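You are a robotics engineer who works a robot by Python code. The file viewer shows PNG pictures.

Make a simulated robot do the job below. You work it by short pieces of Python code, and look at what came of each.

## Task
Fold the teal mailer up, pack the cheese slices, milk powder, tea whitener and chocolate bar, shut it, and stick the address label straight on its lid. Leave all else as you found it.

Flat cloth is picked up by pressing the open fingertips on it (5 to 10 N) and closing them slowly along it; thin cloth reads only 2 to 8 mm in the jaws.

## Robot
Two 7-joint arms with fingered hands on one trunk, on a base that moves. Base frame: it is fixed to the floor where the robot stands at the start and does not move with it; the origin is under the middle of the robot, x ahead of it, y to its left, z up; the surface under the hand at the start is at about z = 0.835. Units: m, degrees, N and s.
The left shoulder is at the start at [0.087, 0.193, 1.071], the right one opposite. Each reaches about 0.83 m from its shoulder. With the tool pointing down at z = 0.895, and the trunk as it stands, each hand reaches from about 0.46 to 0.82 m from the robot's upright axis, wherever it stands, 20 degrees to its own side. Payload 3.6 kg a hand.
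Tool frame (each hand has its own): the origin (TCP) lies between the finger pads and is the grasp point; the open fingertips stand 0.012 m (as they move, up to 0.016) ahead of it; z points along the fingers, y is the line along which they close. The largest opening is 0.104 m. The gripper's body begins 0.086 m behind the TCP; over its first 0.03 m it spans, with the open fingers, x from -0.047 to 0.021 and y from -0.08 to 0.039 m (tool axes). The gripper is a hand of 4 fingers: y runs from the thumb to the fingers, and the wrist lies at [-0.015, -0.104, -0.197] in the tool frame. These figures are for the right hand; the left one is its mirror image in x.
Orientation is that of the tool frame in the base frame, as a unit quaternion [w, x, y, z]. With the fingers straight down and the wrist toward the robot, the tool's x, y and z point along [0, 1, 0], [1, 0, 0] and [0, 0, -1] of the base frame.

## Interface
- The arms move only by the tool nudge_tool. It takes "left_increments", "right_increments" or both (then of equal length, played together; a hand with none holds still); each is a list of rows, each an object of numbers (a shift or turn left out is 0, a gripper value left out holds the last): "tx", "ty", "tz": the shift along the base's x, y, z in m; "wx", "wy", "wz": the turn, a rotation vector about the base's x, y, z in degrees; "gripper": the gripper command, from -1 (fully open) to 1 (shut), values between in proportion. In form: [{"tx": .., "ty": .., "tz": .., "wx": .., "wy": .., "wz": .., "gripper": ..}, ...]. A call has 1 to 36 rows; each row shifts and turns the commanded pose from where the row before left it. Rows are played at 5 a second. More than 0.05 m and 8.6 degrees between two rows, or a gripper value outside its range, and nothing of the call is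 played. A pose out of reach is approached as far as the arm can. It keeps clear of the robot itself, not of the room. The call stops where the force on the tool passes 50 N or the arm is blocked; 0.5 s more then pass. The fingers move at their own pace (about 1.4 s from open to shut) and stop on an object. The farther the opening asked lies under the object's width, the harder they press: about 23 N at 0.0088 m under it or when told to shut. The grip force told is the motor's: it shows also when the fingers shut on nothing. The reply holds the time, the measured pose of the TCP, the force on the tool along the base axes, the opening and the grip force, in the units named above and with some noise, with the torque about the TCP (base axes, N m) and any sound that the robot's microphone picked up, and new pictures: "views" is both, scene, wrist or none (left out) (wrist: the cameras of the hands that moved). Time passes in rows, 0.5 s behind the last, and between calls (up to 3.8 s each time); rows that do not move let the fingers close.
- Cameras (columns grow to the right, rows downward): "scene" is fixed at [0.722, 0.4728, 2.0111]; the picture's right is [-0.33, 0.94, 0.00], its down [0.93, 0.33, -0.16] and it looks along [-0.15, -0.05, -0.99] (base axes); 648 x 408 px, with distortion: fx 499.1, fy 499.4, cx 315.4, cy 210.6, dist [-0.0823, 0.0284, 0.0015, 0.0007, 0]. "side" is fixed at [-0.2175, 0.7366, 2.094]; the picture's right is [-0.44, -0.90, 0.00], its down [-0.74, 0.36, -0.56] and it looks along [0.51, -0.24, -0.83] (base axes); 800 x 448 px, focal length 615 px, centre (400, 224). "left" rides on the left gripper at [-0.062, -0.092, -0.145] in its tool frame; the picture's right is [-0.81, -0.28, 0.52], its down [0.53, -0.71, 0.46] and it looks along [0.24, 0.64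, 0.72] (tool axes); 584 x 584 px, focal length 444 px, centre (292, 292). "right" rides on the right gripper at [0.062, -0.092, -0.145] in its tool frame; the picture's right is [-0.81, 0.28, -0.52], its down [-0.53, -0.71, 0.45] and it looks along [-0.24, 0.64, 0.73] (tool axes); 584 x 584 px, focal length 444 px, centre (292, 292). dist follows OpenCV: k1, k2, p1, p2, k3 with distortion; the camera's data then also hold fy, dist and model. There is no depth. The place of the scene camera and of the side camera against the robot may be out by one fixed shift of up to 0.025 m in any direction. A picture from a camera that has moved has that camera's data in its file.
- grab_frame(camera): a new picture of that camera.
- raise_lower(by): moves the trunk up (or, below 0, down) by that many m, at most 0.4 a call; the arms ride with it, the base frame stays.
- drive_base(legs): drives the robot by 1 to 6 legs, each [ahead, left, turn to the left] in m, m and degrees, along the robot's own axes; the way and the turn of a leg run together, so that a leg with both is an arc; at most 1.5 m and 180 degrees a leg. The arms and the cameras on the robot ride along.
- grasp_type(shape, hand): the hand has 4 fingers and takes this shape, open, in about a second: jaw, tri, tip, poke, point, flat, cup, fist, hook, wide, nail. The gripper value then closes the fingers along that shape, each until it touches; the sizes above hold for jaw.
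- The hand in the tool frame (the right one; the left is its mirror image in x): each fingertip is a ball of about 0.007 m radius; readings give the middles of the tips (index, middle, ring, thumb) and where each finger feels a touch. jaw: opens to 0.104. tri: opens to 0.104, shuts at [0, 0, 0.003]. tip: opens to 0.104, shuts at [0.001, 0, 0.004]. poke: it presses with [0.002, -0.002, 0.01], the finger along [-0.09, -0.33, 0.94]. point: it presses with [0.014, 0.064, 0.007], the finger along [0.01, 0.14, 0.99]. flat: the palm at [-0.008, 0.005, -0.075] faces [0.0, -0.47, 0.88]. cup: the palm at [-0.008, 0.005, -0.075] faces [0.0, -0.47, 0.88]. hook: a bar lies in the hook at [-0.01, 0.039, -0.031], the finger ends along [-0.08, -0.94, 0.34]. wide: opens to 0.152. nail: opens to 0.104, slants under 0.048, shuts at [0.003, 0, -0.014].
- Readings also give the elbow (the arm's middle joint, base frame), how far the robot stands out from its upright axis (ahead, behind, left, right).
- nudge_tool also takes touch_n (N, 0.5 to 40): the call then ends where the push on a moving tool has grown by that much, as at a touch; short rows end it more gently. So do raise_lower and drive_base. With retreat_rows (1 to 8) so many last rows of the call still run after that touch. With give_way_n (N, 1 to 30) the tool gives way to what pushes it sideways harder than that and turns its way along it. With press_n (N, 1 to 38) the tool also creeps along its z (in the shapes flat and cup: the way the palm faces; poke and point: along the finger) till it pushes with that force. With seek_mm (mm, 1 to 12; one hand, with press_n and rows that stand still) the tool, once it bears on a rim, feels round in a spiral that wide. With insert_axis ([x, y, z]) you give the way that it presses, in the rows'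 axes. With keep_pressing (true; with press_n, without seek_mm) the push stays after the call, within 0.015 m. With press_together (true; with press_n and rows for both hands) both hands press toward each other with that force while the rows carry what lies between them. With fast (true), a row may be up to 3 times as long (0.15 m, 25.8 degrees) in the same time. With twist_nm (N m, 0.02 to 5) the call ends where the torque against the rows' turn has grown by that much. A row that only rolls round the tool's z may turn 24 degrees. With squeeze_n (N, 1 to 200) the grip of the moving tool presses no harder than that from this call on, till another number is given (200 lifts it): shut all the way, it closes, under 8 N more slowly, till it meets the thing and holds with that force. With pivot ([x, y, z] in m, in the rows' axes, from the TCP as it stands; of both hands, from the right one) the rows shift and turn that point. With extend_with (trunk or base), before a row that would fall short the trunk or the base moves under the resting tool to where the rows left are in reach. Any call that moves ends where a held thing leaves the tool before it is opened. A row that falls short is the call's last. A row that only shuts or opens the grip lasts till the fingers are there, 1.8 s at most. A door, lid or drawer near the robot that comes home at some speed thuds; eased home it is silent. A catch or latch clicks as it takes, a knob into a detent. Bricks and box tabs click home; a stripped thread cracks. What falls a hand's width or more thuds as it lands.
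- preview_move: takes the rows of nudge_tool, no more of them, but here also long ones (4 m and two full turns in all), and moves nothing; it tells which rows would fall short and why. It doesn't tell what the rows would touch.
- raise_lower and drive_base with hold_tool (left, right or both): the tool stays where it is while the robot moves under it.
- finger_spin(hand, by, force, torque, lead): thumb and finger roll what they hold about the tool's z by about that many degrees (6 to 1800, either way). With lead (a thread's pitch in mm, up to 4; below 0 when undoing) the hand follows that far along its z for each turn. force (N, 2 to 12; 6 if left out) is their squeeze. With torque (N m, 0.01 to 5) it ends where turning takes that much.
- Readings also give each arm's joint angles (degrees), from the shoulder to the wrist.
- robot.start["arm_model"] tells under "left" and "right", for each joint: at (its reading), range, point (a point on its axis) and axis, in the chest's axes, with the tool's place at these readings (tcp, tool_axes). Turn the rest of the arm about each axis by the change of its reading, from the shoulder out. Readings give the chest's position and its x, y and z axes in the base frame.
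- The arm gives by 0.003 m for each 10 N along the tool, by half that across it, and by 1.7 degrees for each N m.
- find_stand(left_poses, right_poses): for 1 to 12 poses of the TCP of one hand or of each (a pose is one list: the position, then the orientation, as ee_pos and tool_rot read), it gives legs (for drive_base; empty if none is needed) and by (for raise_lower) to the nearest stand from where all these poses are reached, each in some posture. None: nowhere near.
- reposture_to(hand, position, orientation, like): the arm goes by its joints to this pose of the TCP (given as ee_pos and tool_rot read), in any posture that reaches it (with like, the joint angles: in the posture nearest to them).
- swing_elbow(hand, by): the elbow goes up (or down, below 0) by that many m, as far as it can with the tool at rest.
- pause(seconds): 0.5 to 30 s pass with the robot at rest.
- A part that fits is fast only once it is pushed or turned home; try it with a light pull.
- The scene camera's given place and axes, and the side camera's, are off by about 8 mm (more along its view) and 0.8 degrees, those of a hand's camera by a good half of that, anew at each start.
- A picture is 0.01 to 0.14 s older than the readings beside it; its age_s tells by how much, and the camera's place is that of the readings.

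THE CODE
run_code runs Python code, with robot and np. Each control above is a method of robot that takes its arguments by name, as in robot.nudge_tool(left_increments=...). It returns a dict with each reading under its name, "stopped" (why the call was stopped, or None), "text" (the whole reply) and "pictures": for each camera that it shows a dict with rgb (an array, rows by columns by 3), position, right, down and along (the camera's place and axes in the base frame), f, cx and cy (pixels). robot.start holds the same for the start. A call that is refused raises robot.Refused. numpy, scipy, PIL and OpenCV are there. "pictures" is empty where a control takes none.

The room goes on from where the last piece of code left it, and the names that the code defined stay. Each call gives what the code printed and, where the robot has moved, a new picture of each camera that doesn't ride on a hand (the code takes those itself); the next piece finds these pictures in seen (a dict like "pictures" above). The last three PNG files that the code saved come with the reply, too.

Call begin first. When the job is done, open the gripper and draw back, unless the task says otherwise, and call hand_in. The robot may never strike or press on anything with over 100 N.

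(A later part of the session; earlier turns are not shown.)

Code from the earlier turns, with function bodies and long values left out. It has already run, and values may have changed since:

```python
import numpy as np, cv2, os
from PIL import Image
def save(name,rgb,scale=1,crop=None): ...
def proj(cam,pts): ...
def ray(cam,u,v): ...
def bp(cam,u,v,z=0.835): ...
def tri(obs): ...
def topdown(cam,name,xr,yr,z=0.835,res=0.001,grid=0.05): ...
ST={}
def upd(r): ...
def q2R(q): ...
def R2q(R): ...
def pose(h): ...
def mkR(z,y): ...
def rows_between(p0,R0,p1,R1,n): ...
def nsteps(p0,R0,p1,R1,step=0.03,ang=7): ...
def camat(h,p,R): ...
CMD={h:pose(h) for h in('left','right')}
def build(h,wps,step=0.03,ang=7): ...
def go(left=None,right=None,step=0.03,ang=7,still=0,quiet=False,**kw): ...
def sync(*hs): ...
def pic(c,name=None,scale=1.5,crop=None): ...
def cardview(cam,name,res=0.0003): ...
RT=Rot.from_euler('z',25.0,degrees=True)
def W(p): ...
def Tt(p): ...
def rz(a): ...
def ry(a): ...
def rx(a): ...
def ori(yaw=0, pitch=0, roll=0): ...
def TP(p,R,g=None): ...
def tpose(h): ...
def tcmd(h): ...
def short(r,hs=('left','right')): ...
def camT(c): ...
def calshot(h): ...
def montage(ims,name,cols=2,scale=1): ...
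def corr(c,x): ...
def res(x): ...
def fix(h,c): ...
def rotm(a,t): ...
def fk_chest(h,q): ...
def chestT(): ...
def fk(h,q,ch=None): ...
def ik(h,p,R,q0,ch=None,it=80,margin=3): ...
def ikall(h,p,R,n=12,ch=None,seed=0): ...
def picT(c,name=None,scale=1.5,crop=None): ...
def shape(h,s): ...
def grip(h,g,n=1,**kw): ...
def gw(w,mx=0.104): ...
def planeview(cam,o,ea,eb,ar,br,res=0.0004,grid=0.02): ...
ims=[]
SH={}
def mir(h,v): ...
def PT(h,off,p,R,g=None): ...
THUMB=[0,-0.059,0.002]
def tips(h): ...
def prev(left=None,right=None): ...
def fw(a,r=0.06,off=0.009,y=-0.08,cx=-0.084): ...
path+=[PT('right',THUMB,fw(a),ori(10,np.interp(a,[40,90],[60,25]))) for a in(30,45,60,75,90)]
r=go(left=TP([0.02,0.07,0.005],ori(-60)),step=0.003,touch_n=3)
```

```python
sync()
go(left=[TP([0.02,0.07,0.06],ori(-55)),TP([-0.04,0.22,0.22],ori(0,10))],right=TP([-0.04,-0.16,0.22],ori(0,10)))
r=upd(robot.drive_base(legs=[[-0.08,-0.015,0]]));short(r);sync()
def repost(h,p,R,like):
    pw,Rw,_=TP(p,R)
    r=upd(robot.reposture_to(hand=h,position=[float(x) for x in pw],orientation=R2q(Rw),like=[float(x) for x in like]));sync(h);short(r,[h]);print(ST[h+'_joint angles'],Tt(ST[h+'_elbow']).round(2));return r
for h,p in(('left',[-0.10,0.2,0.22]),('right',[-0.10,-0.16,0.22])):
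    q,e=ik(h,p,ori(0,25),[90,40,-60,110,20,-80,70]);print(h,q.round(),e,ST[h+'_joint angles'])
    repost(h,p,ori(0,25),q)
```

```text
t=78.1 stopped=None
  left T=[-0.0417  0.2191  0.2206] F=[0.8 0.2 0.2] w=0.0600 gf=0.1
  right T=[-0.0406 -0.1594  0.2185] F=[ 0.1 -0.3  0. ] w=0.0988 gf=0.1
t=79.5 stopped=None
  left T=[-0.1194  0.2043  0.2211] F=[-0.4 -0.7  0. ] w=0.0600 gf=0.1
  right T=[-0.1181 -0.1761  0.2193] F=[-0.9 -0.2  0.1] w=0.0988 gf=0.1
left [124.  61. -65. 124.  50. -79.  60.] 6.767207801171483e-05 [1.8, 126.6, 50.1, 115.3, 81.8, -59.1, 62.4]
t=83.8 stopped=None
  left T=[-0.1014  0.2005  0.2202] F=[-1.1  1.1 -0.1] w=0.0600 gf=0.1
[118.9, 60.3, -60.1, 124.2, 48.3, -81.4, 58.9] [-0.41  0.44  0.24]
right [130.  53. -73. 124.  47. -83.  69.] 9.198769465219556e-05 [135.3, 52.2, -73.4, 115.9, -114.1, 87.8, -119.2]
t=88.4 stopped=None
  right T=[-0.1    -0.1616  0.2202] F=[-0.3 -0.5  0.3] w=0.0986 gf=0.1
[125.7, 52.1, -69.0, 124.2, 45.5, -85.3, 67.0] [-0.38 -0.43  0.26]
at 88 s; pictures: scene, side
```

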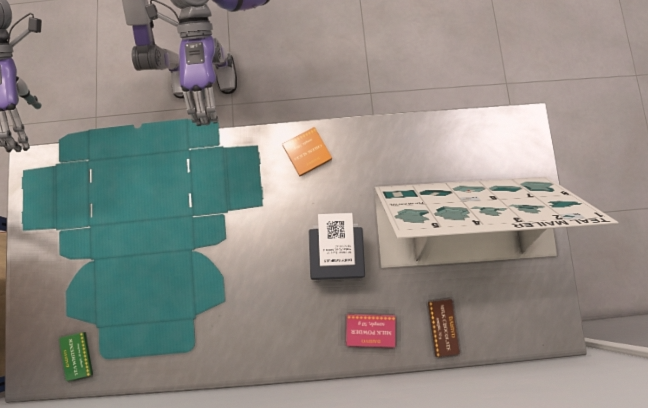

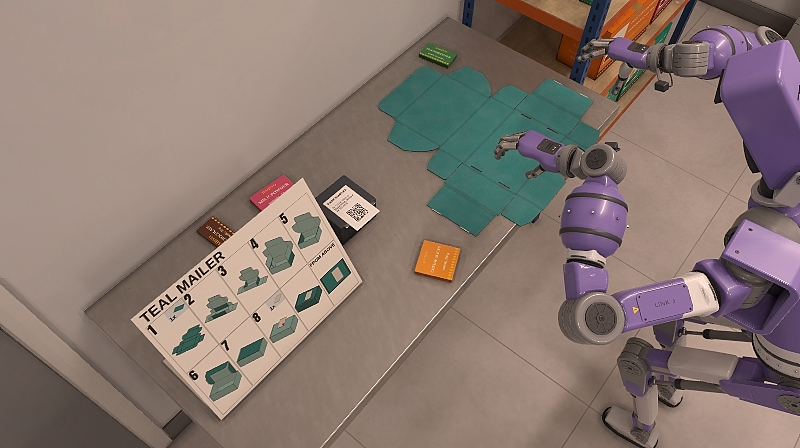

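```python
HX,HY,HW=0.0815,0.127,0.081
PAN={}
def addp(n,par,hp,ax,poly): PAN[n]=dict(par=par,hp=np.array(list(hp)+[0.]),ax=np.array(ax,float),poly=np.array([list(p)+[0.] for p in poly]))
def rect(x0,x1,y0,y1): return [(x0,y0),(x1,y0),(x1,y1),(x0,y1)]
addp('base',None,(0,0),(0,0,1),rect(-HX,HX,-HY,HY))
addp('F','base',(-HX,0),(0,1,0),rect(-HX,-HX-HW,-0.125,0.125))
addp('B','base',(HX,0),(0,-1,0),rect(HX,HX+HW,-0.125,0.125))
addp('lid','B',(HX+HW,0),(0,-1,0),rect(HX+HW,0.3225,-0.118,0.118))
addp('tuck','lid',(0.3225,0),(0,-1,0),[(0.3225,-0.113),(0.385,-0.113),(0.3975,-0.098),(0.3975,0.098),(0.385,0.113),(0.3225,0.113)])
for n,s in(('L',1),('R',-1)):
    ear=[(0.085,0.125),(0.085,0.202),(0.145,0.202),(0.158,0.178),(0.161,0.125)]
    addp('eF'+n,'F',(0,s*0.125),(s,0,0),[(-x,s*y) for x,y in ear])
    addp('eB'+n,'B',(0,s*0.125),(s,0,0),[(x,s*y) for x,y in ear])
    addp('s'+n,'base',(0,s*HY),(s,0,0),rect(-0.082,0.082,s*HY,s*0.210))
    addp('t'+n,'s'+n,(0,s*0.210),(s,0,0),rect(-0.079,0.079,s*0.210,s*0.217))
    addp('i'+n,'t'+n,(0,s*0.217),(s,0,0),[(-0.079,s*0.217),(0.079,s*0.217),(0.076,s*0.295),(-0.076,s*0.295)])
    addp('w'+n,'lid',(0,s*0.118),(s,0,0),[(x,s*y) for x,y in[(0.165,0.118),(0.172,0.14),(0.195,0.165),(0.233,0.19),(0.29,0.19),(0.314,0.118)]])
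BOX=dict(x=-0.0023,y=-0.0112,z=0.002,yaw=0.5,**{n:0. for n in PAN if n!='base'})
def frames(b):
    out={}
    for n,p in PAN.items():
        if p['par'] is None: out[n]=((rz(b['yaw'])*ry(b.get('pitch',0))*rx(b.get('roll',0))).as_matrix(),np.array([b['x'],b['y'],b['z']]))
        else:
            R,t=out[p['par']];Ri=rotm(p['ax'],np.radians(b[n]));out[n]=(R@Ri,R@(p['hp']-Ri@p['hp'])+t)
    return out
def onp(n,xy,b=None,off=0.):
    R,t=frames(b or BOX)[n];return R@np.array([xy[0],xy[1],off])+t
def polys(b=None):
    fr=frames(b or BOX);return {n:PAN[n]['poly']@fr[n][0].T+fr[n][1] for n in PAN}
def overlay(cam,b=None,scale=2,crop=None,name=None,only=None):
    im=Image.fromarray(cam['rgb']);crop=crop or(0,0,im.width,im.height);im=im.crop(crop)
    im=np.array(im.resize((int(im.width*scale),int(im.height*scale)),Image.LANCZOS))
    for n,p in polys(b).items():
        if only is not None and n not in only: continue
        uv=(proj(cam,p)+0.5-crop[:2])*scale-0.5
        if np.abs(uv).max()<5000: cv2.polylines(im,[np.round(uv*8).astype(np.int32)],True,(255,60,60),1,cv2.LINE_AA,3)
    if name: Image.fromarray(im).save(name)
    return im
SC=(0,80,320,400);SD=(360,0,680,320)
def look(hs=(),ov=True,b=None):
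    V={c:picT(c) for c in('scene','side')+tuple(hs)}
    only=None if ov else []
    Image.fromarray(np.hstack([overlay(V['scene'],b,2.6,SC,only=only),overlay(V['side'],b,2.6,SD,only=only)])).save('fixed.png')
    if hs: Image.fromarray(np.hstack([overlay(V[h],b,1.5,only=only) for h in hs])).save('hands.png')
    return V
go(left=TP([0.0,0.10,0.10],ori(-50,0),gw(0.06)),right=PT('right',THUMB,[-0.20,-0.08,0.05],ori(10,55)))
prev(right=path)
V=look(('left','right'))
print(ST['left_joint angles'],ST['right_joint angles'])
```

```text
!! left off by [-0.0503  0.0186  0.046 ], 20.5 deg
  !! right off by [ 0.0285 -0.0101  0.0314], 8.9 deg
t=89.8 stopped=None
  left T=[-0.0378  0.1381  0.146 ] F=[-1.2 -1.  -0.4] w=0.0600 gf=0.0
  right T=[-0.1468 -0.0956  0.1309] F=[-0.9  0.2  0.3] w=0.0986 gf=0.0
  # right hand out of reach, approached as far as the arm can: row 5 (row 5: joint 4 at its end (1 is at the shoulder); short by 0.019 m and 4.0 degrees)
every row is in reach
[117.2, 45.8, -63.2, 94.8, 72.5, -67.7, 14.6] [106.6, 51.9, -82.1, 144.0, -4.3, -83.7, 84.3]
at 90 s; pictures: scene, side, fixed.png, hands.png
```

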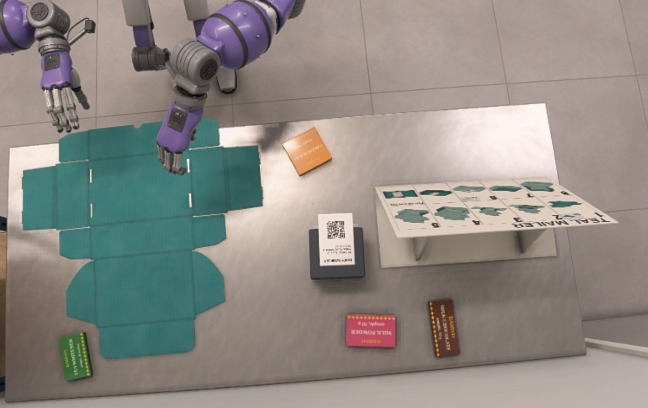

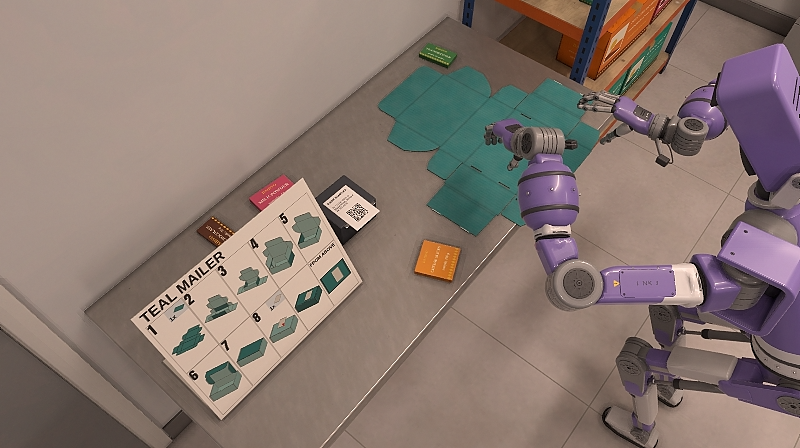

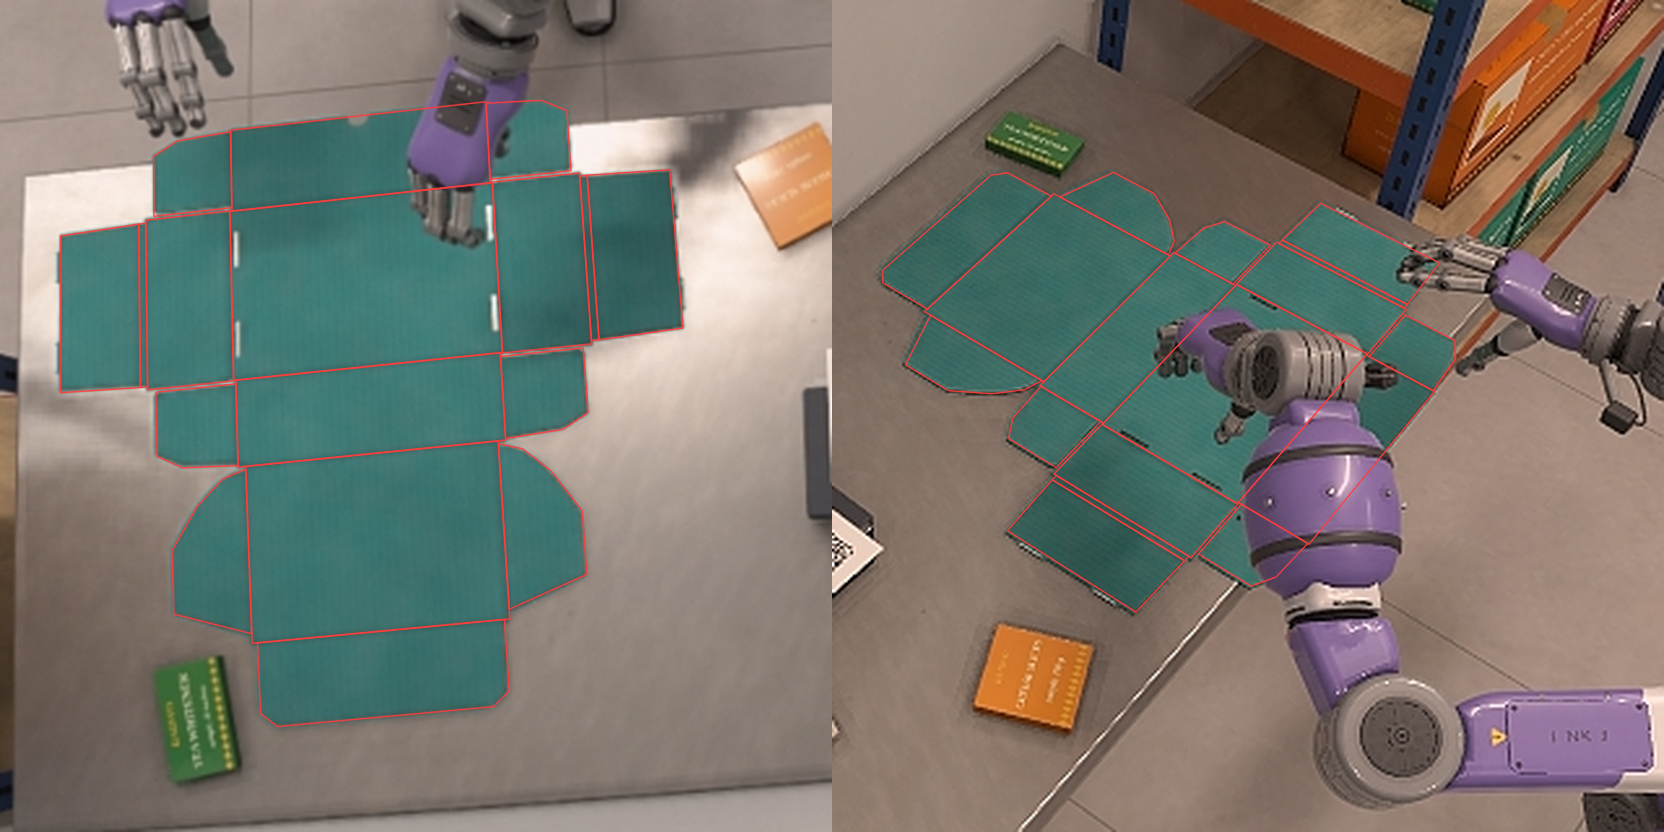

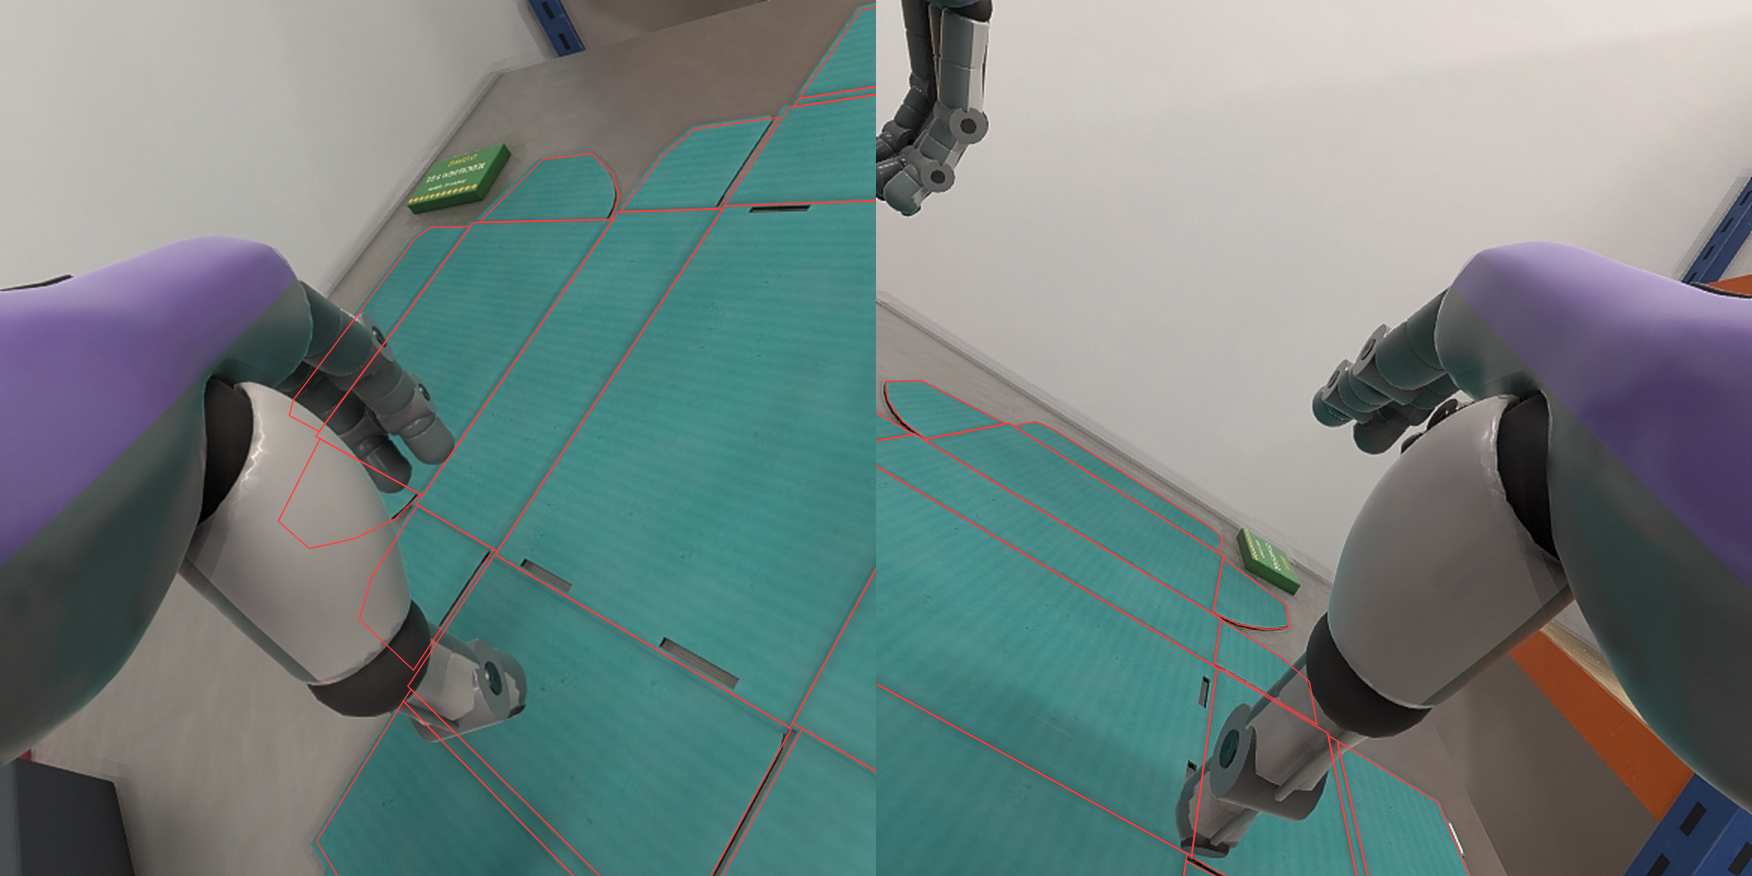

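```python
class Halt(Exception): pass
def go(left=None,right=None,step=0.03,ang=7,still=0,quiet=False,**kw):
    rows={};end={}
    for h,w in(('left',left),('right',right)):
        if w is not None:
            if isinstance(w,tuple): w=[w]
            rows[h],end[h]=build(h,w,step,ang)
    n=max(len(v) for v in rows.values())+still
    for h in rows: rows[h]=rows[h]+[{'tx':0.0} for _ in range(n-len(rows[h]))]
    for i in range(0,n,36):
        r=upd(robot.nudge_tool(**{h+'_increments':rows[h][i:i+36] for h in rows},**kw))
        bad='out of reach' in r['text']
        if r['stopped'] or bad: break
    for h in rows:
        pm,Rm=pose(h)
        if r['stopped'] or bad or 'press_n' in kw or 'give_way_n' in kw: CMD[h]=(pm,Rm)
        else:
            CMD[h]=end[h]
            e=np.linalg.norm(pm-end[h][0]);a=np.degrees((Rm*end[h][1].inv()).magnitude())
            if e>0.003 or a>1.5: print('  !! %s off by %s, %.1f deg'%(h,RT.inv().apply(pm-end[h][0]).round(4),a))
    if not quiet or r['stopped'] or bad: short(r,list(rows))
    if bad or(r['stopped'] and 'touch_n' not in kw): raise Halt()
    return r
def rel(h,d,dR=None,g=None):
    p,R=tcmd(h);return TP(p+np.array(d,float),dR*R if dR is not None else R,g)
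def force(h,t=0.5):
    r=upd(robot.pause(seconds=t));return RT.inv().apply(r[h+'_mean force'])
sync()
go(left=[TP([0.0,0.08,0.06],ori(-50,0)),TP([0.015,0.07,0.025],ori(-50,0))])
go(left=TP([0.015,0.07,0.005],ori(-50)),step=0.003,touch_n=3)
go(left=rel('left',[0,0,-0.003]),still=2)
print(ST['left_joint angles'])
path=[PT('right',THUMB,[-0.205,-0.08,0.02],ori(10,50)),PT('right',THUMB,[-0.20,-0.08,-0.028],ori(10,58)),PT('right',THUMB,[-0.150,-0.08,-0.028],ori(10,58))]
prev(right=path+[PT('right',THUMB,[-0.150,-0.08,0.012],ori(10,58))]+[PT('right',THUMB,fw(a),ori(10,np.interp(a,[40,90],[58,25]))) for a in(30,45,60,75,90)])
```

```text
t=91.3 stopped=None
  left T=[0.0162 0.0695 0.0228] F=[0.6 0.5 0.3] w=0.0600 gf=0.0
t=92.9 stopped=stopped in row 5 (left hand): the force on the tool changed by as much as was asked; the commanded pose now lies on the row's line, as far along as the tool got
  left T=[0.0157 0.0695 0.0146] F=[-0.6 -0.4  0.7] w=0.0598 gf=0.1
  # left_touch: [-, [0.0074, 0.0359, 0.0119], -, -]
  # stopped in row 5 (left hand): the force on the tool changed by as much as was asked; the commanded pose now lies on the row's line, as far along as the tool got
  !! left off by [0.0009 0.0006 0.0032], 0.0 deg
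t=93.5 stopped=None
  left T=[0.0167 0.07   0.0148] F=[-0.8 -0.2  4.8] w=0.0601 gf=0.1
  # left_touch: [[-0.0096, 0.0401, 0.0118], [0.0065, 0.0363, 0.0117], -, [-0.0038, -0.0427, 0.011]]
[111.1, 23.9, -66.9, 59.9, 82.1, -63.2, -19.2]
every row is in reach
at 94 s; pictures: scene, side
```

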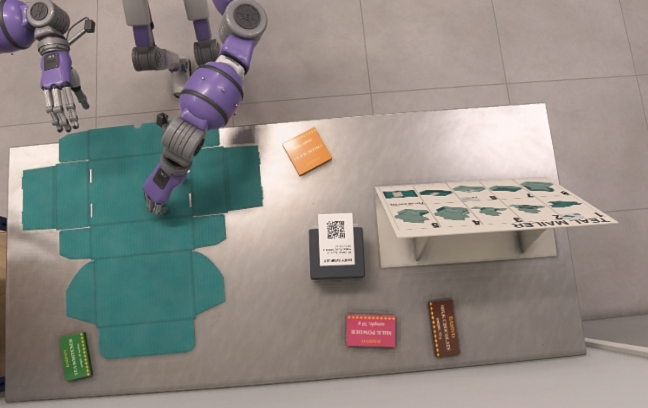

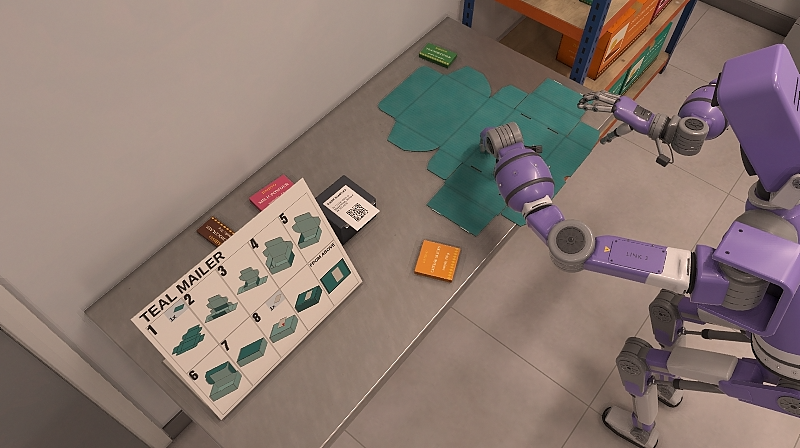

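```python
go(left=rel('left',[0,0,-0.002]),still=2)
go(right=path[:2]);go(right=path[2],step=0.01,still=2)
go(right=PT('right',THUMB,[-0.150,-0.08,0.012],ori(10,58)),step=0.006,still=3)
print(tips('right')[3],force('right',1),force('left'))
go(right=PT('right',THUMB,fw(30),ori(10,58)),step=0.006,still=3)
print(tips('right')[3],force('right',1),force('left'))
BOX['F']=30
V=look(('left','right'))
```

```text
!! left off by [0.001  0.0004 0.0053], 0.2 deg
t=94.2 stopped=None
  left T=[0.0167 0.0699 0.0149] F=[-0.7  0.6  7.7] w=0.0599 gf=0.2
  # left_touch: [-, [0.0079, 0.0354, 0.0123], -, [-0.0033, -0.0435, 0.0105]]
t=95.9 stopped=None
  right T=[-0.1712 -0.0754  0.0245] F=[0.6 1.  0.4] w=0.0986 gf=0.1
  # left_touch: [[-0.0104, 0.036, 0.0119], -, -, [-0.0038, -0.0396, 0.0115]]
t=97.4 stopped=None
  right T=[-0.1222 -0.0763  0.0237] F=[ 0.3  0.4 -0.5] w=0.0986 gf=0.1
  # left_touch: [[-0.0096, 0.0371, 0.0118], [0.0071, 0.0365, 0.0122], -, [-0.0039, -0.0389, 0.0115]]
t=99.5 stopped=None
  right T=[-0.123  -0.0765  0.0632] F=[-1.9 -0.6 -3.1] w=0.1031 gf=0.0
  # left_touch: [[-0.0098, 0.0379, 0.0124], [0.0064, 0.0362, 0.0117], -, [-0.0041, -0.0377, 0.011]]
  # right_touch: [-, -, -, [0.0002, -0.0498, -0.0093]]
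[-0.15351509 -0.08204767  0.01185927] [-1.65077545 -0.98460166 -3.15      ] [ 0.37881713 -0.11044265  9.48      ]
  !! right off by [-0.0025 -0.003  -0.0005], 0.4 deg
t=103.0 stopped=None
  right T=[-0.1139 -0.0779  0.0748] F=[-3.7 -2.1 -2.8] w=0.0952 gf=0.0
  # left_touch: [[-0.0094, 0.0384, 0.0113], -, -, [-0.0036, -0.0369, 0.0116]]
  # right_touch: [-, -, -, [-0.0006, -0.0506, -0.0115]]
[-0.142896   -0.08346609  0.02510496] [-3.18663803 -2.40897034 -2.89      ] [ 1.7533026  -0.47553127  8.79      ]
at 108 s; pictures: scene, side, fixed.png, hands.png
```

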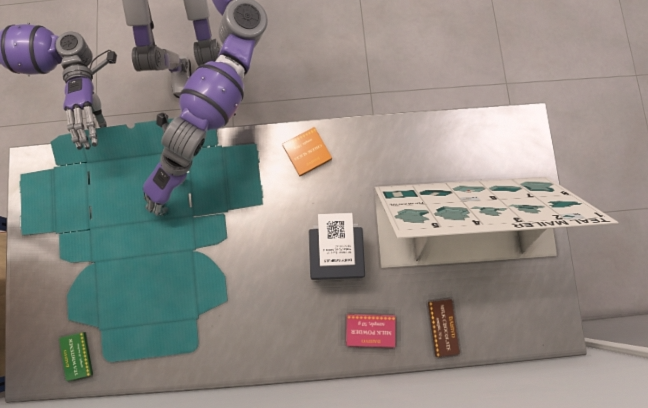

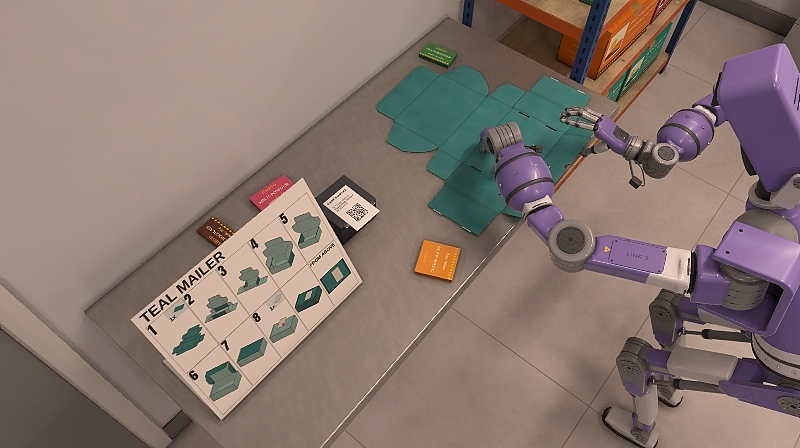

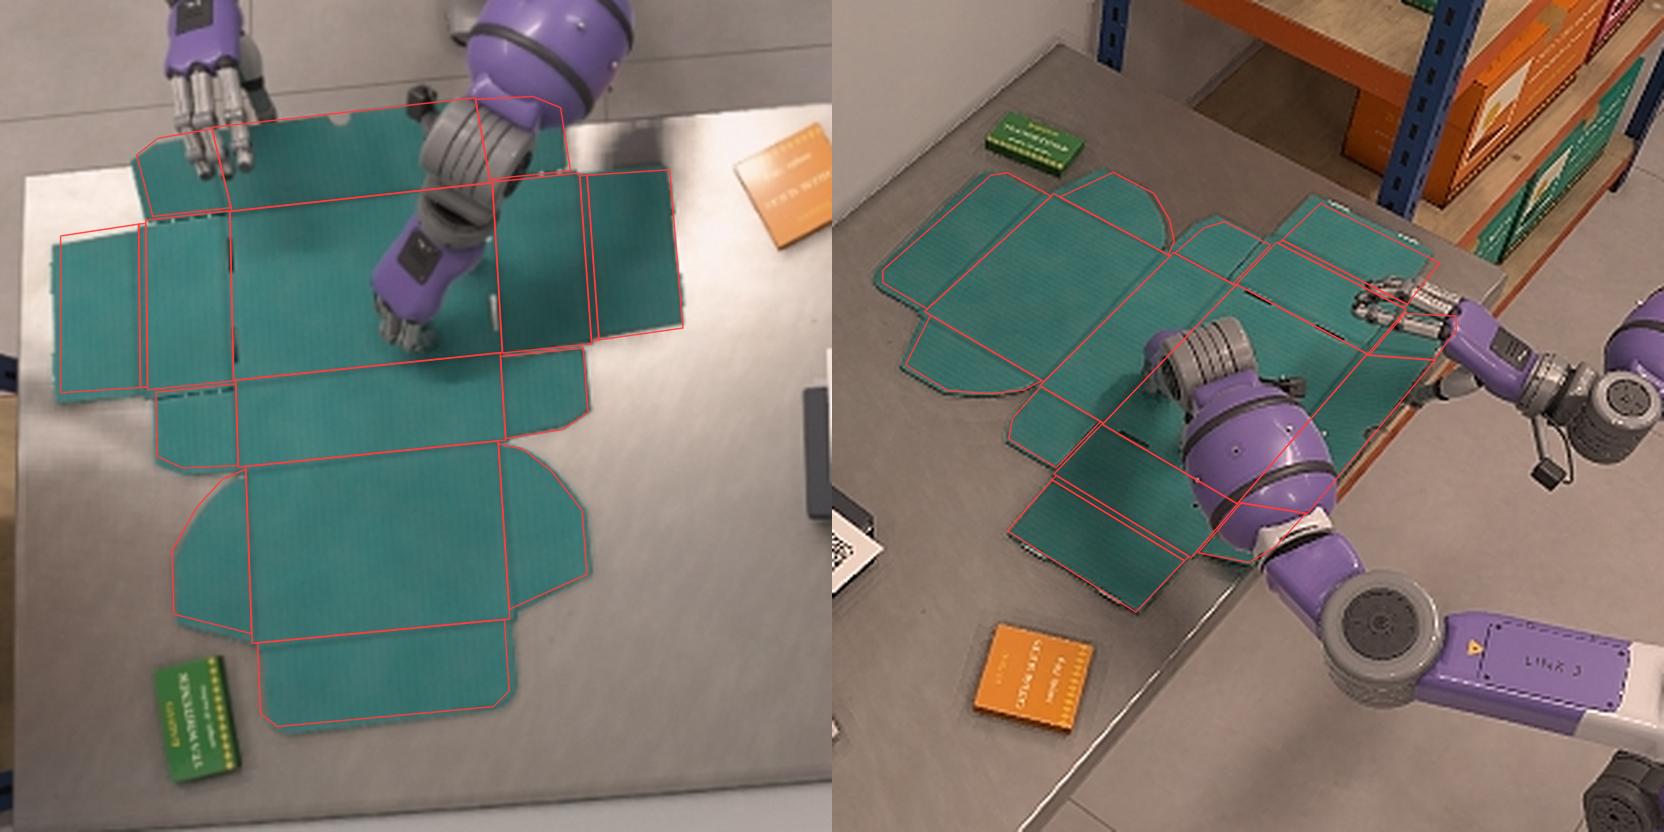

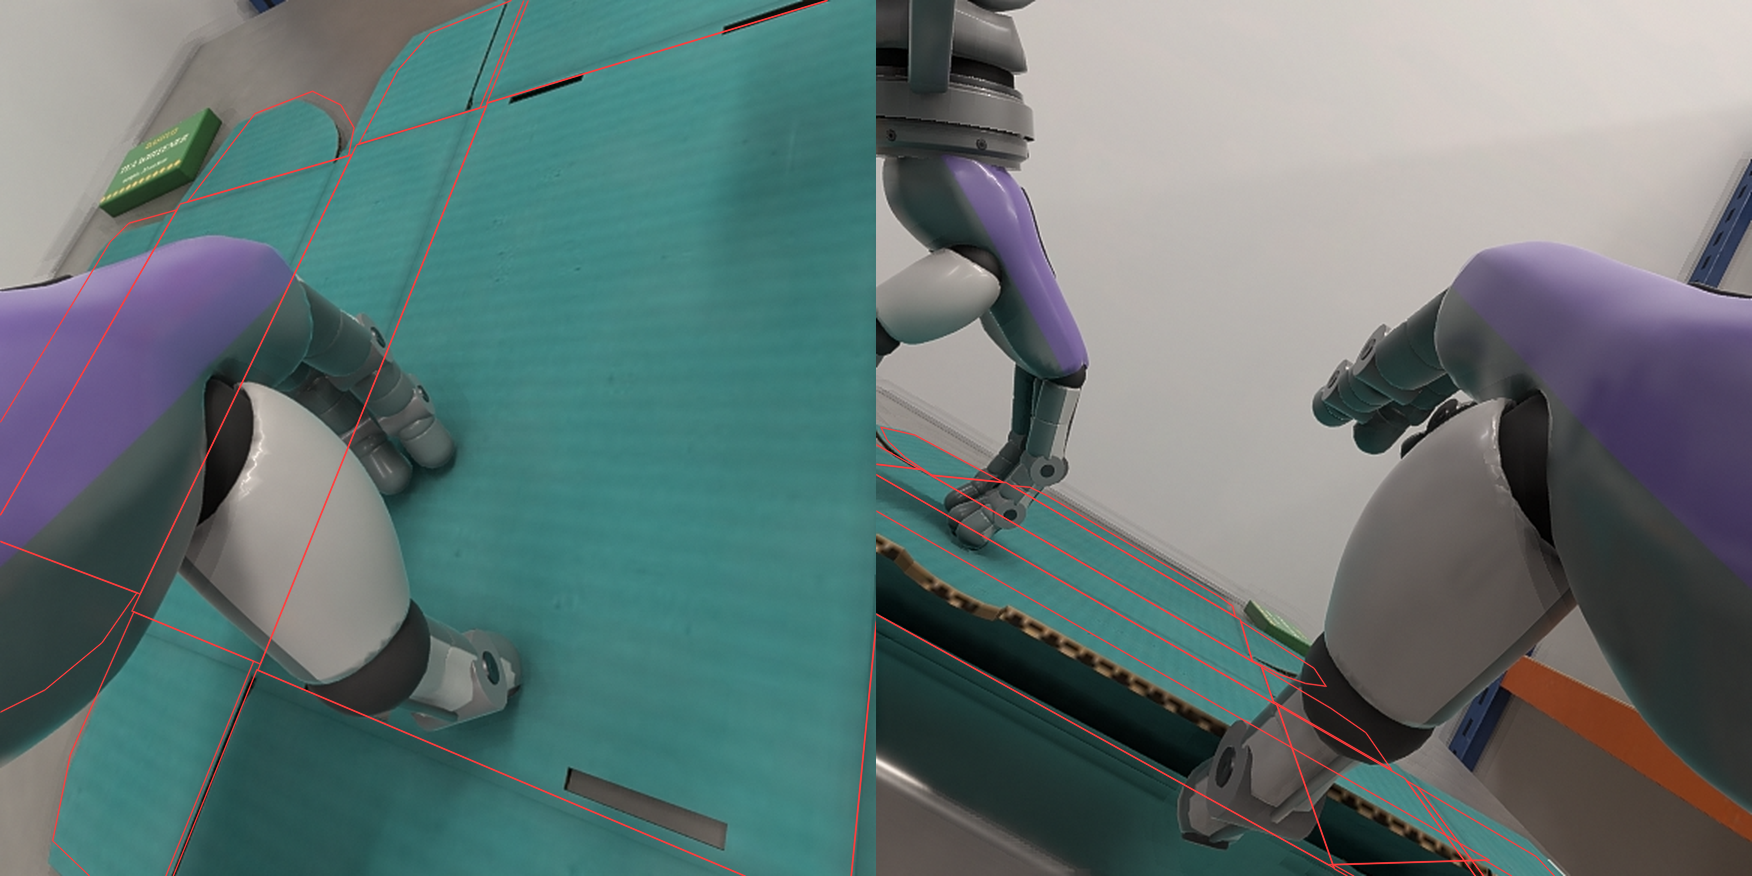

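```python
go(right=[PT('right',THUMB,[-0.15,-0.08,0.012],ori(10,58)),PT('right',THUMB,[-0.16,-0.08,-0.005],ori(10,58)),PT('right',THUMB,[-0.20,-0.08,-0.01],ori(10,58))],step=0.01,still=2)
BOX['F']=10
V=look(('left','right'))
```

```text
t=111.8 stopped=None
  right T=[-0.1715 -0.0772  0.0426] F=[-0.   0.  -0.3] w=0.0978 gf=0.0
  # left_touch: [[-0.0104, 0.0378, 0.0119], [0.0077, 0.0354, 0.0118], -, [-0.0045, -0.0383, 0.01]]
at 112 s; pictures: scene, side, fixed.png, hands.png
```

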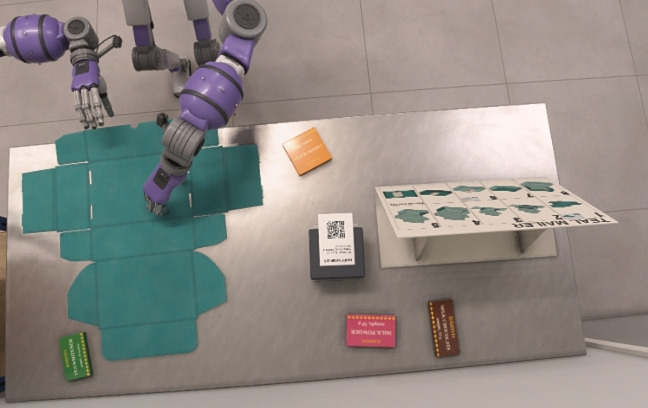

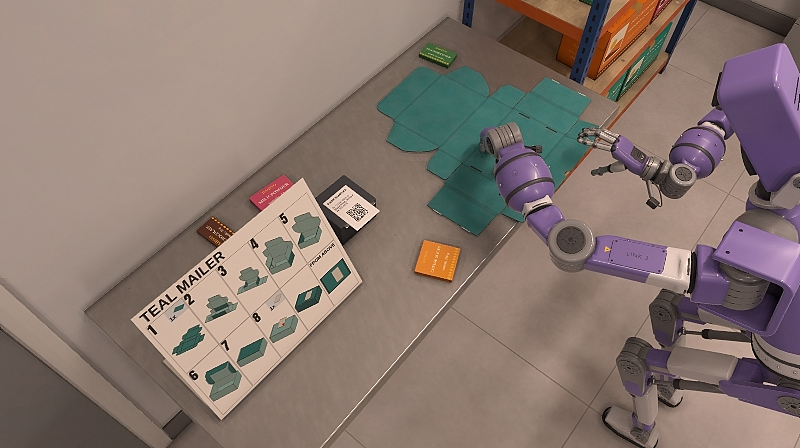

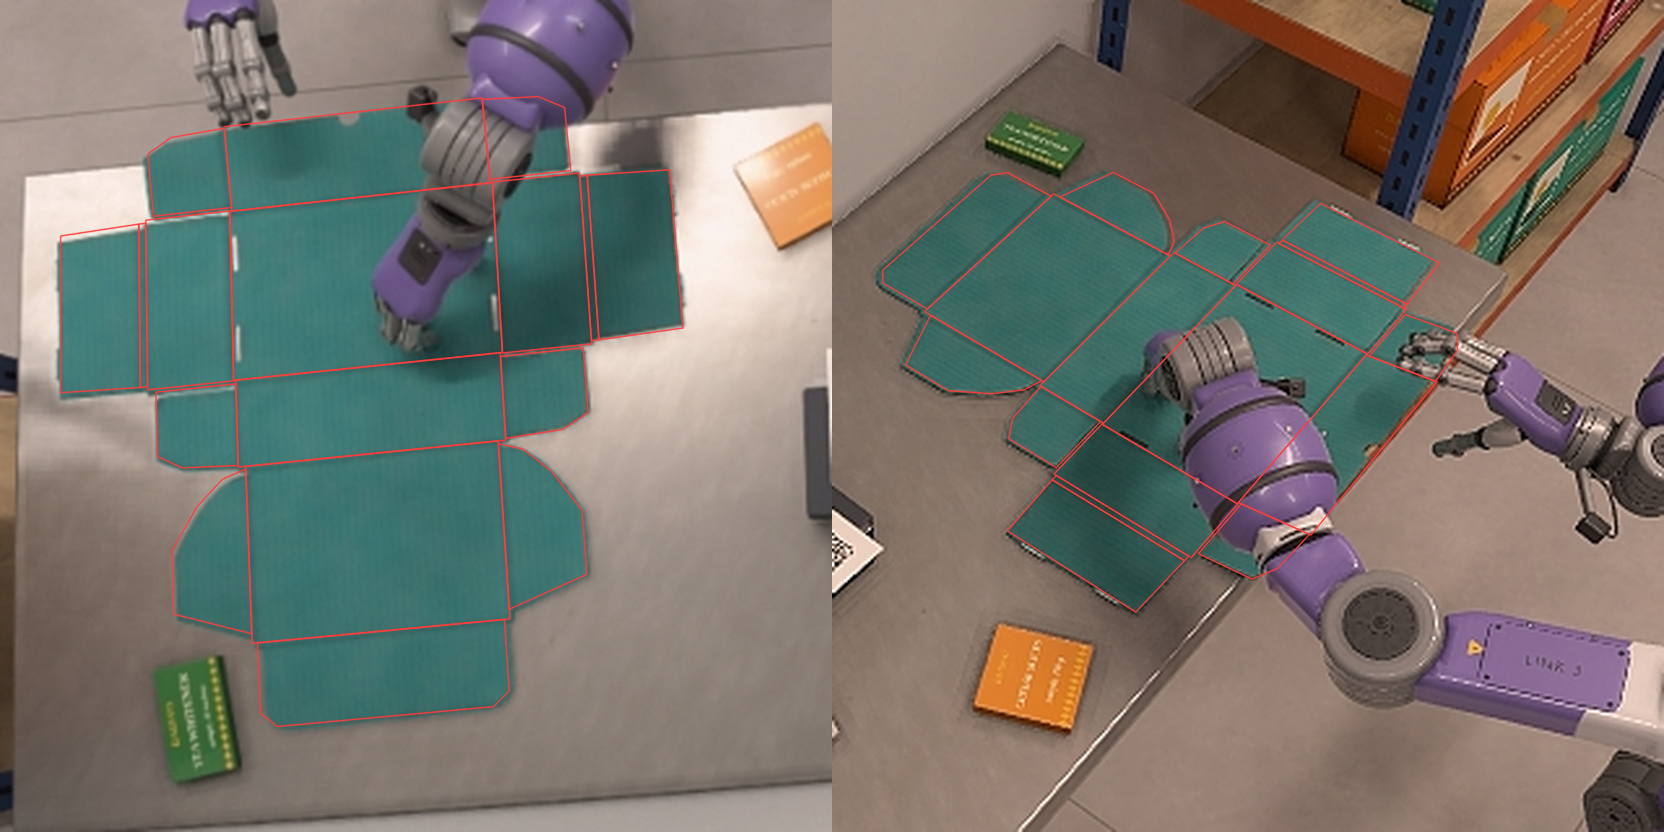

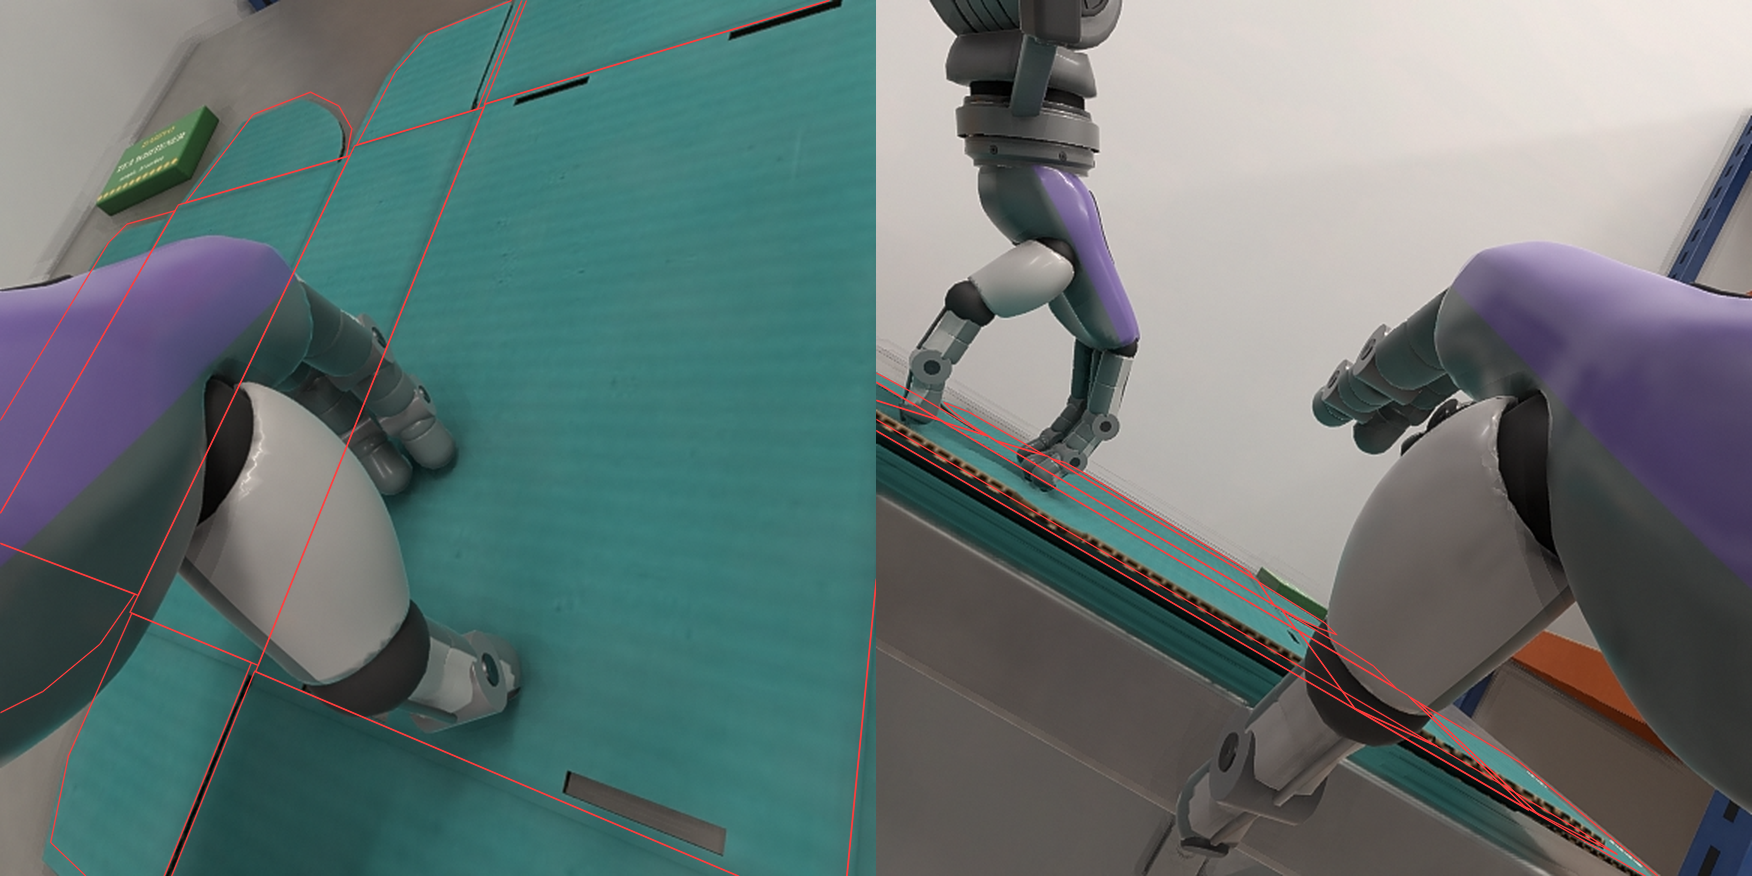

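```python
from scipy.optimize import minimize
def hand_caps(shape_,w=0.1):
    # capsules (a,b,r) in the right tool frame
    C=[((-0.015,-0.066,-0.146),(-0.015,-0.104,-0.197),0.036),((0.062,-0.097,-0.152),(0.055,-0.105,-0.16),0.022)]
    for x in(0.002,-0.027):
        C+=[((x,-0.058,-0.112),(x,-0.03,-0.112),0.02),((x,-0.03,-0.11),(x,0.026,-0.085),0.016)]
    def chain(pts,rs): return [(pts[i],pts[i+1],rs[i]) for i in range(len(pts)-1)]
    def fin(x0,x1,yz): return chain([(x0+(x1-x0)*i/3,)+tuple(p) for i,p in enumerate(yz)],[0.009,0.009,0.0075])
    curl=[(0.037,-0.08),(0.027,-0.03),(0,-0.031),(-0.022,-0.048)]
    xs=[(0.012,0.006),(-0.011,-0.011),(-0.034,-0.028)];tr=[0.015,0.009,0.008]
    if shape_ in('jaw','tip','tri'):
        f=np.clip(w/0.104,0,1);L=lambda a,b:tuple(np.array(a)*(1-f)+np.array(b)*f)
        yz=[(0.037,-0.08),L((0.026,-0.034),(0.057,-0.037)),L((0.016,-0.009),(0.063,-0.012)),L((0.006,0.004),(0.059,0.003))]
        for i,(x0,x1) in enumerate(xs): C+=fin(x0,x1,yz if (shape_=='jaw' or i==0 or(shape_=='tri' and i==1)) else curl)
        C+=chain([(0.01,-0.025,-0.088),L((0.005,-0.028,-0.05),(0.005,-0.045,-0.052)),L((0,-0.013,-0.016),(0,-0.056,-0.02)),L((0,-0.006,0.002),(0,-0.059,0.002))],tr)
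    elif shape_=='poke':
        C+=fin(0.012,0.002,[(0.037,-0.08),(0.032,-0.031),(0.013,-0.009),(0.003,0.004)])
        for x0,x1 in xs[1:]: C+=fin(x0,x1,curl)
        C+=chain([(0.01,-0.022,-0.088),(0.012,-0.029,-0.05),(0.016,0.002,-0.024),(0.02,0.02,-0.036)],tr)
    elif shape_=='point':
        C+=fin(0.012,0.014,[(0.037,-0.08),(0.064,-0.04),(0.066,-0.018),(0.064,-0.001)])
        for x0,x1 in xs[1:]: C+=fin(x0,x1,curl)
        C+=chain([(0.012,-0.012,-0.09),(0.02,0.005,-0.058),(0.022,0.036,-0.033),(0.022,0.052,-0.022)],tr)
    elif shape_=='flat':
        for x0,t in((0.012,(0.0115,0.0915,-0.0183)),(-0.011,(-0.0107,0.1034,-0.0156)),(-0.034,(-0.033,0.0911,-0.0167))):
            C+=[((x0,0.037,-0.078),t,0.0085)]
        C+=chain([(0.02,-0.012,-0.098),(0.035,0.02,-0.075),(0.0447,0.0541,-0.0464)],[0.015,0.009])
    else:
        for x0,x1 in xs: C+=fin(x0,x1,curl)
        C+=chain([(0.01,-0.022,-0.088),(0.012,-0.029,-0.05),(0.016,0.002,-0.024),(0.02,0.02,-0.036)],tr)
    return C
def hand_sph(h,p,R,shape_=None,w=None):
    out=[]
    for a,b,r in hand_caps(shape_ or ST[h+'_shape'],ST[h+'_grip_width'] if w is None else w):
        a=np.array(a);b=np.array(b);n=max(2,int(np.linalg.norm(a-b)/(r*0.7))+1)
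        for t in np.linspace(0,1,n): out.append(list(mir(h,a+(b-a)*t))+[r])
    out=np.array(out);out[:,:3]=p+R.apply(out[:,:3]);return out
def arm_sph(h,q=None,ch=None):
    _,_,pts,_=fk(h,q if q is not None else ST[h+'_joint angles'],ch);out=[]
    for t in np.linspace(0,1,9): out.append(list(pts[3]+(pts[5]-pts[3])*t)+[0.062 if 0.4<t<0.8 else 0.05])
    for t in np.linspace(0,1,8): out.append(list(pts[1]+(pts[3]-pts[1])*t)+[0.055])
    return np.array(out)
def pan_dist(sph,b=None):
    fr=frames(b or BOX);out={}
    for n,p in PAN.items():
        R,t=fr[n];L=(sph[:,:3]-t)@R;P2=p['poly'][:,:2];A=P2;Bv=np.roll(P2,-1,0)-P2
        d=L[:,None,:2]-A[None];s=np.clip((d*Bv).sum(2)/(Bv*Bv).sum(1),0,1);de=np.linalg.norm(d-s[...,None]*Bv,axis=2).min(1)
        cr=Bv[None,:,0]*d[...,1]-Bv[None,:,1]*d[...,0];ins=(cr>=0).all(1)|(cr<=0).all(1);de[ins]=0
        dd=np.hypot(de,L[:,2])-sph[:,3]-0.001;out[n]=(dd.min(),int(dd.argmin()))
    return out
def clr(h,p,R,b=None,shape_=None,w=None,th=0.012):
    s=hand_sph(h,np.array(p),R,shape_,w);d=pan_dist(s,b)
    o={n:round(v[0]*1000) for n,v in d.items() if v[0]<th}
    on=(s[:,0]+s[:,3]>-0.136)
    if on.any():
        z=(s[on,2]-s[on,3]).min()-0.001
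        if z<th: o['table']=round(z*1000)
    return o
def sdist(a,b): return (np.linalg.norm(a[:,None,:3]-b[None,:,:3],axis=2)-a[:,None,3]-b[None,:,3]).min()
def tealmask(rgb):
    f=rgb.astype(float);return (f[...,1]-f[...,0])/(f[...,1]+f[...,0]+10)
def robmask(cam,pad=0.006):
    m=np.zeros(cam['rgb'].shape[:2],np.uint8)
    for s in cam['sph']:
        z=(s[:3]-cam['position'])@cam['along']
        if z<0.03: continue
        uv=proj(cam,s[:3])[0]
        if np.abs(uv).max()<2000: cv2.circle(m,(int(uv[0]),int(uv[1])),int(cam['f']*(s[3]+pad)/z*1.1)+1,1,-1)
    return m>0
def picT(c,name=None,scale=1.5,crop=None):
    d=fix(c,pic(c,name,scale,crop));d['name']=c
    d['sph']=np.vstack([hand_sph(h,*tpose(h)) for h in('left','right')]+[arm_sph(h) for h in('left','right')]);return d
def sil(cam,b,crop,ss=3):
    m=np.zeros(((crop[3]-crop[1])*ss,(crop[2]-crop[0])*ss),np.uint8)
    for n,p in polys(b).items():
        uv=(proj(cam,p)+0.5-crop[:2])*ss-0.5
        if np.abs(uv).max()<20000: cv2.fillPoly(m,[np.round(uv*16).astype(np.int32)],255,cv2.LINE_AA,4)
    return cv2.resize(m,None,fx=1/ss,fy=1/ss,interpolation=cv2.INTER_AREA)/255.
def autofit(V,keys,use=('scene','side'),b=None):
    b=dict(b or BOX);data=[]
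    for c in use:
        cam=V[c];crop={'scene':SC,'side':(SD[0],40,SD[2],SD[3])}.get(c,(0,0,584,584))
        t=np.clip((tealmask(cam['rgb'])-0.0)/0.22,0,1)[crop[1]:crop[3],crop[0]:crop[2]];wt=(~robmask(cam))[crop[1]:crop[3],crop[0]:crop[2]].astype(float)
        data.append((cam,crop,t,wt))
    sc_=np.array([0.001 if k in'xyz' else(0.3 if k in('yaw','pitch','roll') else 1.0) for k in keys]);x0=np.array([b.get(k,0.) for k in keys])
    x=np.zeros(len(keys))
    for sg in(4,1.2):
        def f(x):
            bb=dict(b);bb.update(zip(keys,x0+x*sc_))
            return np.concatenate([cv2.GaussianBlur((sil(cam,bb,crop,2)-t)*wt,(0,0),sg)[::2,::2].ravel() for cam,crop,t,wt in data]+[x*0.01])
        def J(x): return np.stack([(f(x+e*0.7)-f(x-e*0.7))/1.4 for e in np.eye(len(x))],1)
        for it in range(6):
            Jm=J(x);dx=-np.linalg.solve(Jm.T@Jm+1e-3*np.eye(len(x)),Jm.T@f(x));x=x+np.clip(dx,-8,8)
            if np.abs(dx).max()<0.1: break
    b.update(zip(keys,x0+x*sc_));print({k:round(float(b[k]),4) for k in keys});return b
def show(V,b=None,ov=True):
    only=None if ov else [];hs=[h for h in('left','right') if h in V]
    Image.fromarray(np.hstack([overlay(V['scene'],b,2.6,SC,only=only),overlay(V['side'],b,2.6,SD,only=only)])).save('fixed.png')
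    if hs: Image.fromarray(np.hstack([overlay(V[h],b,1.5,only=only) for h in hs])).save('hands.png')
def look(hs=(),fit=None,ov=True):
    V={c:picT(c) for c in('scene','side')+tuple(hs)}
    if fit: BOX.update(autofit(V,fit))
    show(V,None,ov);return V
import time;t0=time.time()
V=look(('left','right'),['x','y','yaw','F']);print(time.time()-t0)
print(clr('left',*tpose('left')))
```

```text
{'x': 0.0002, 'y': -0.0115, 'yaw': 1.2787, 'F': 15.316}
6.612750768661499
{'base': 1, 'table': 3}
at 112 s; pictures: fixed.png, hands.png
```

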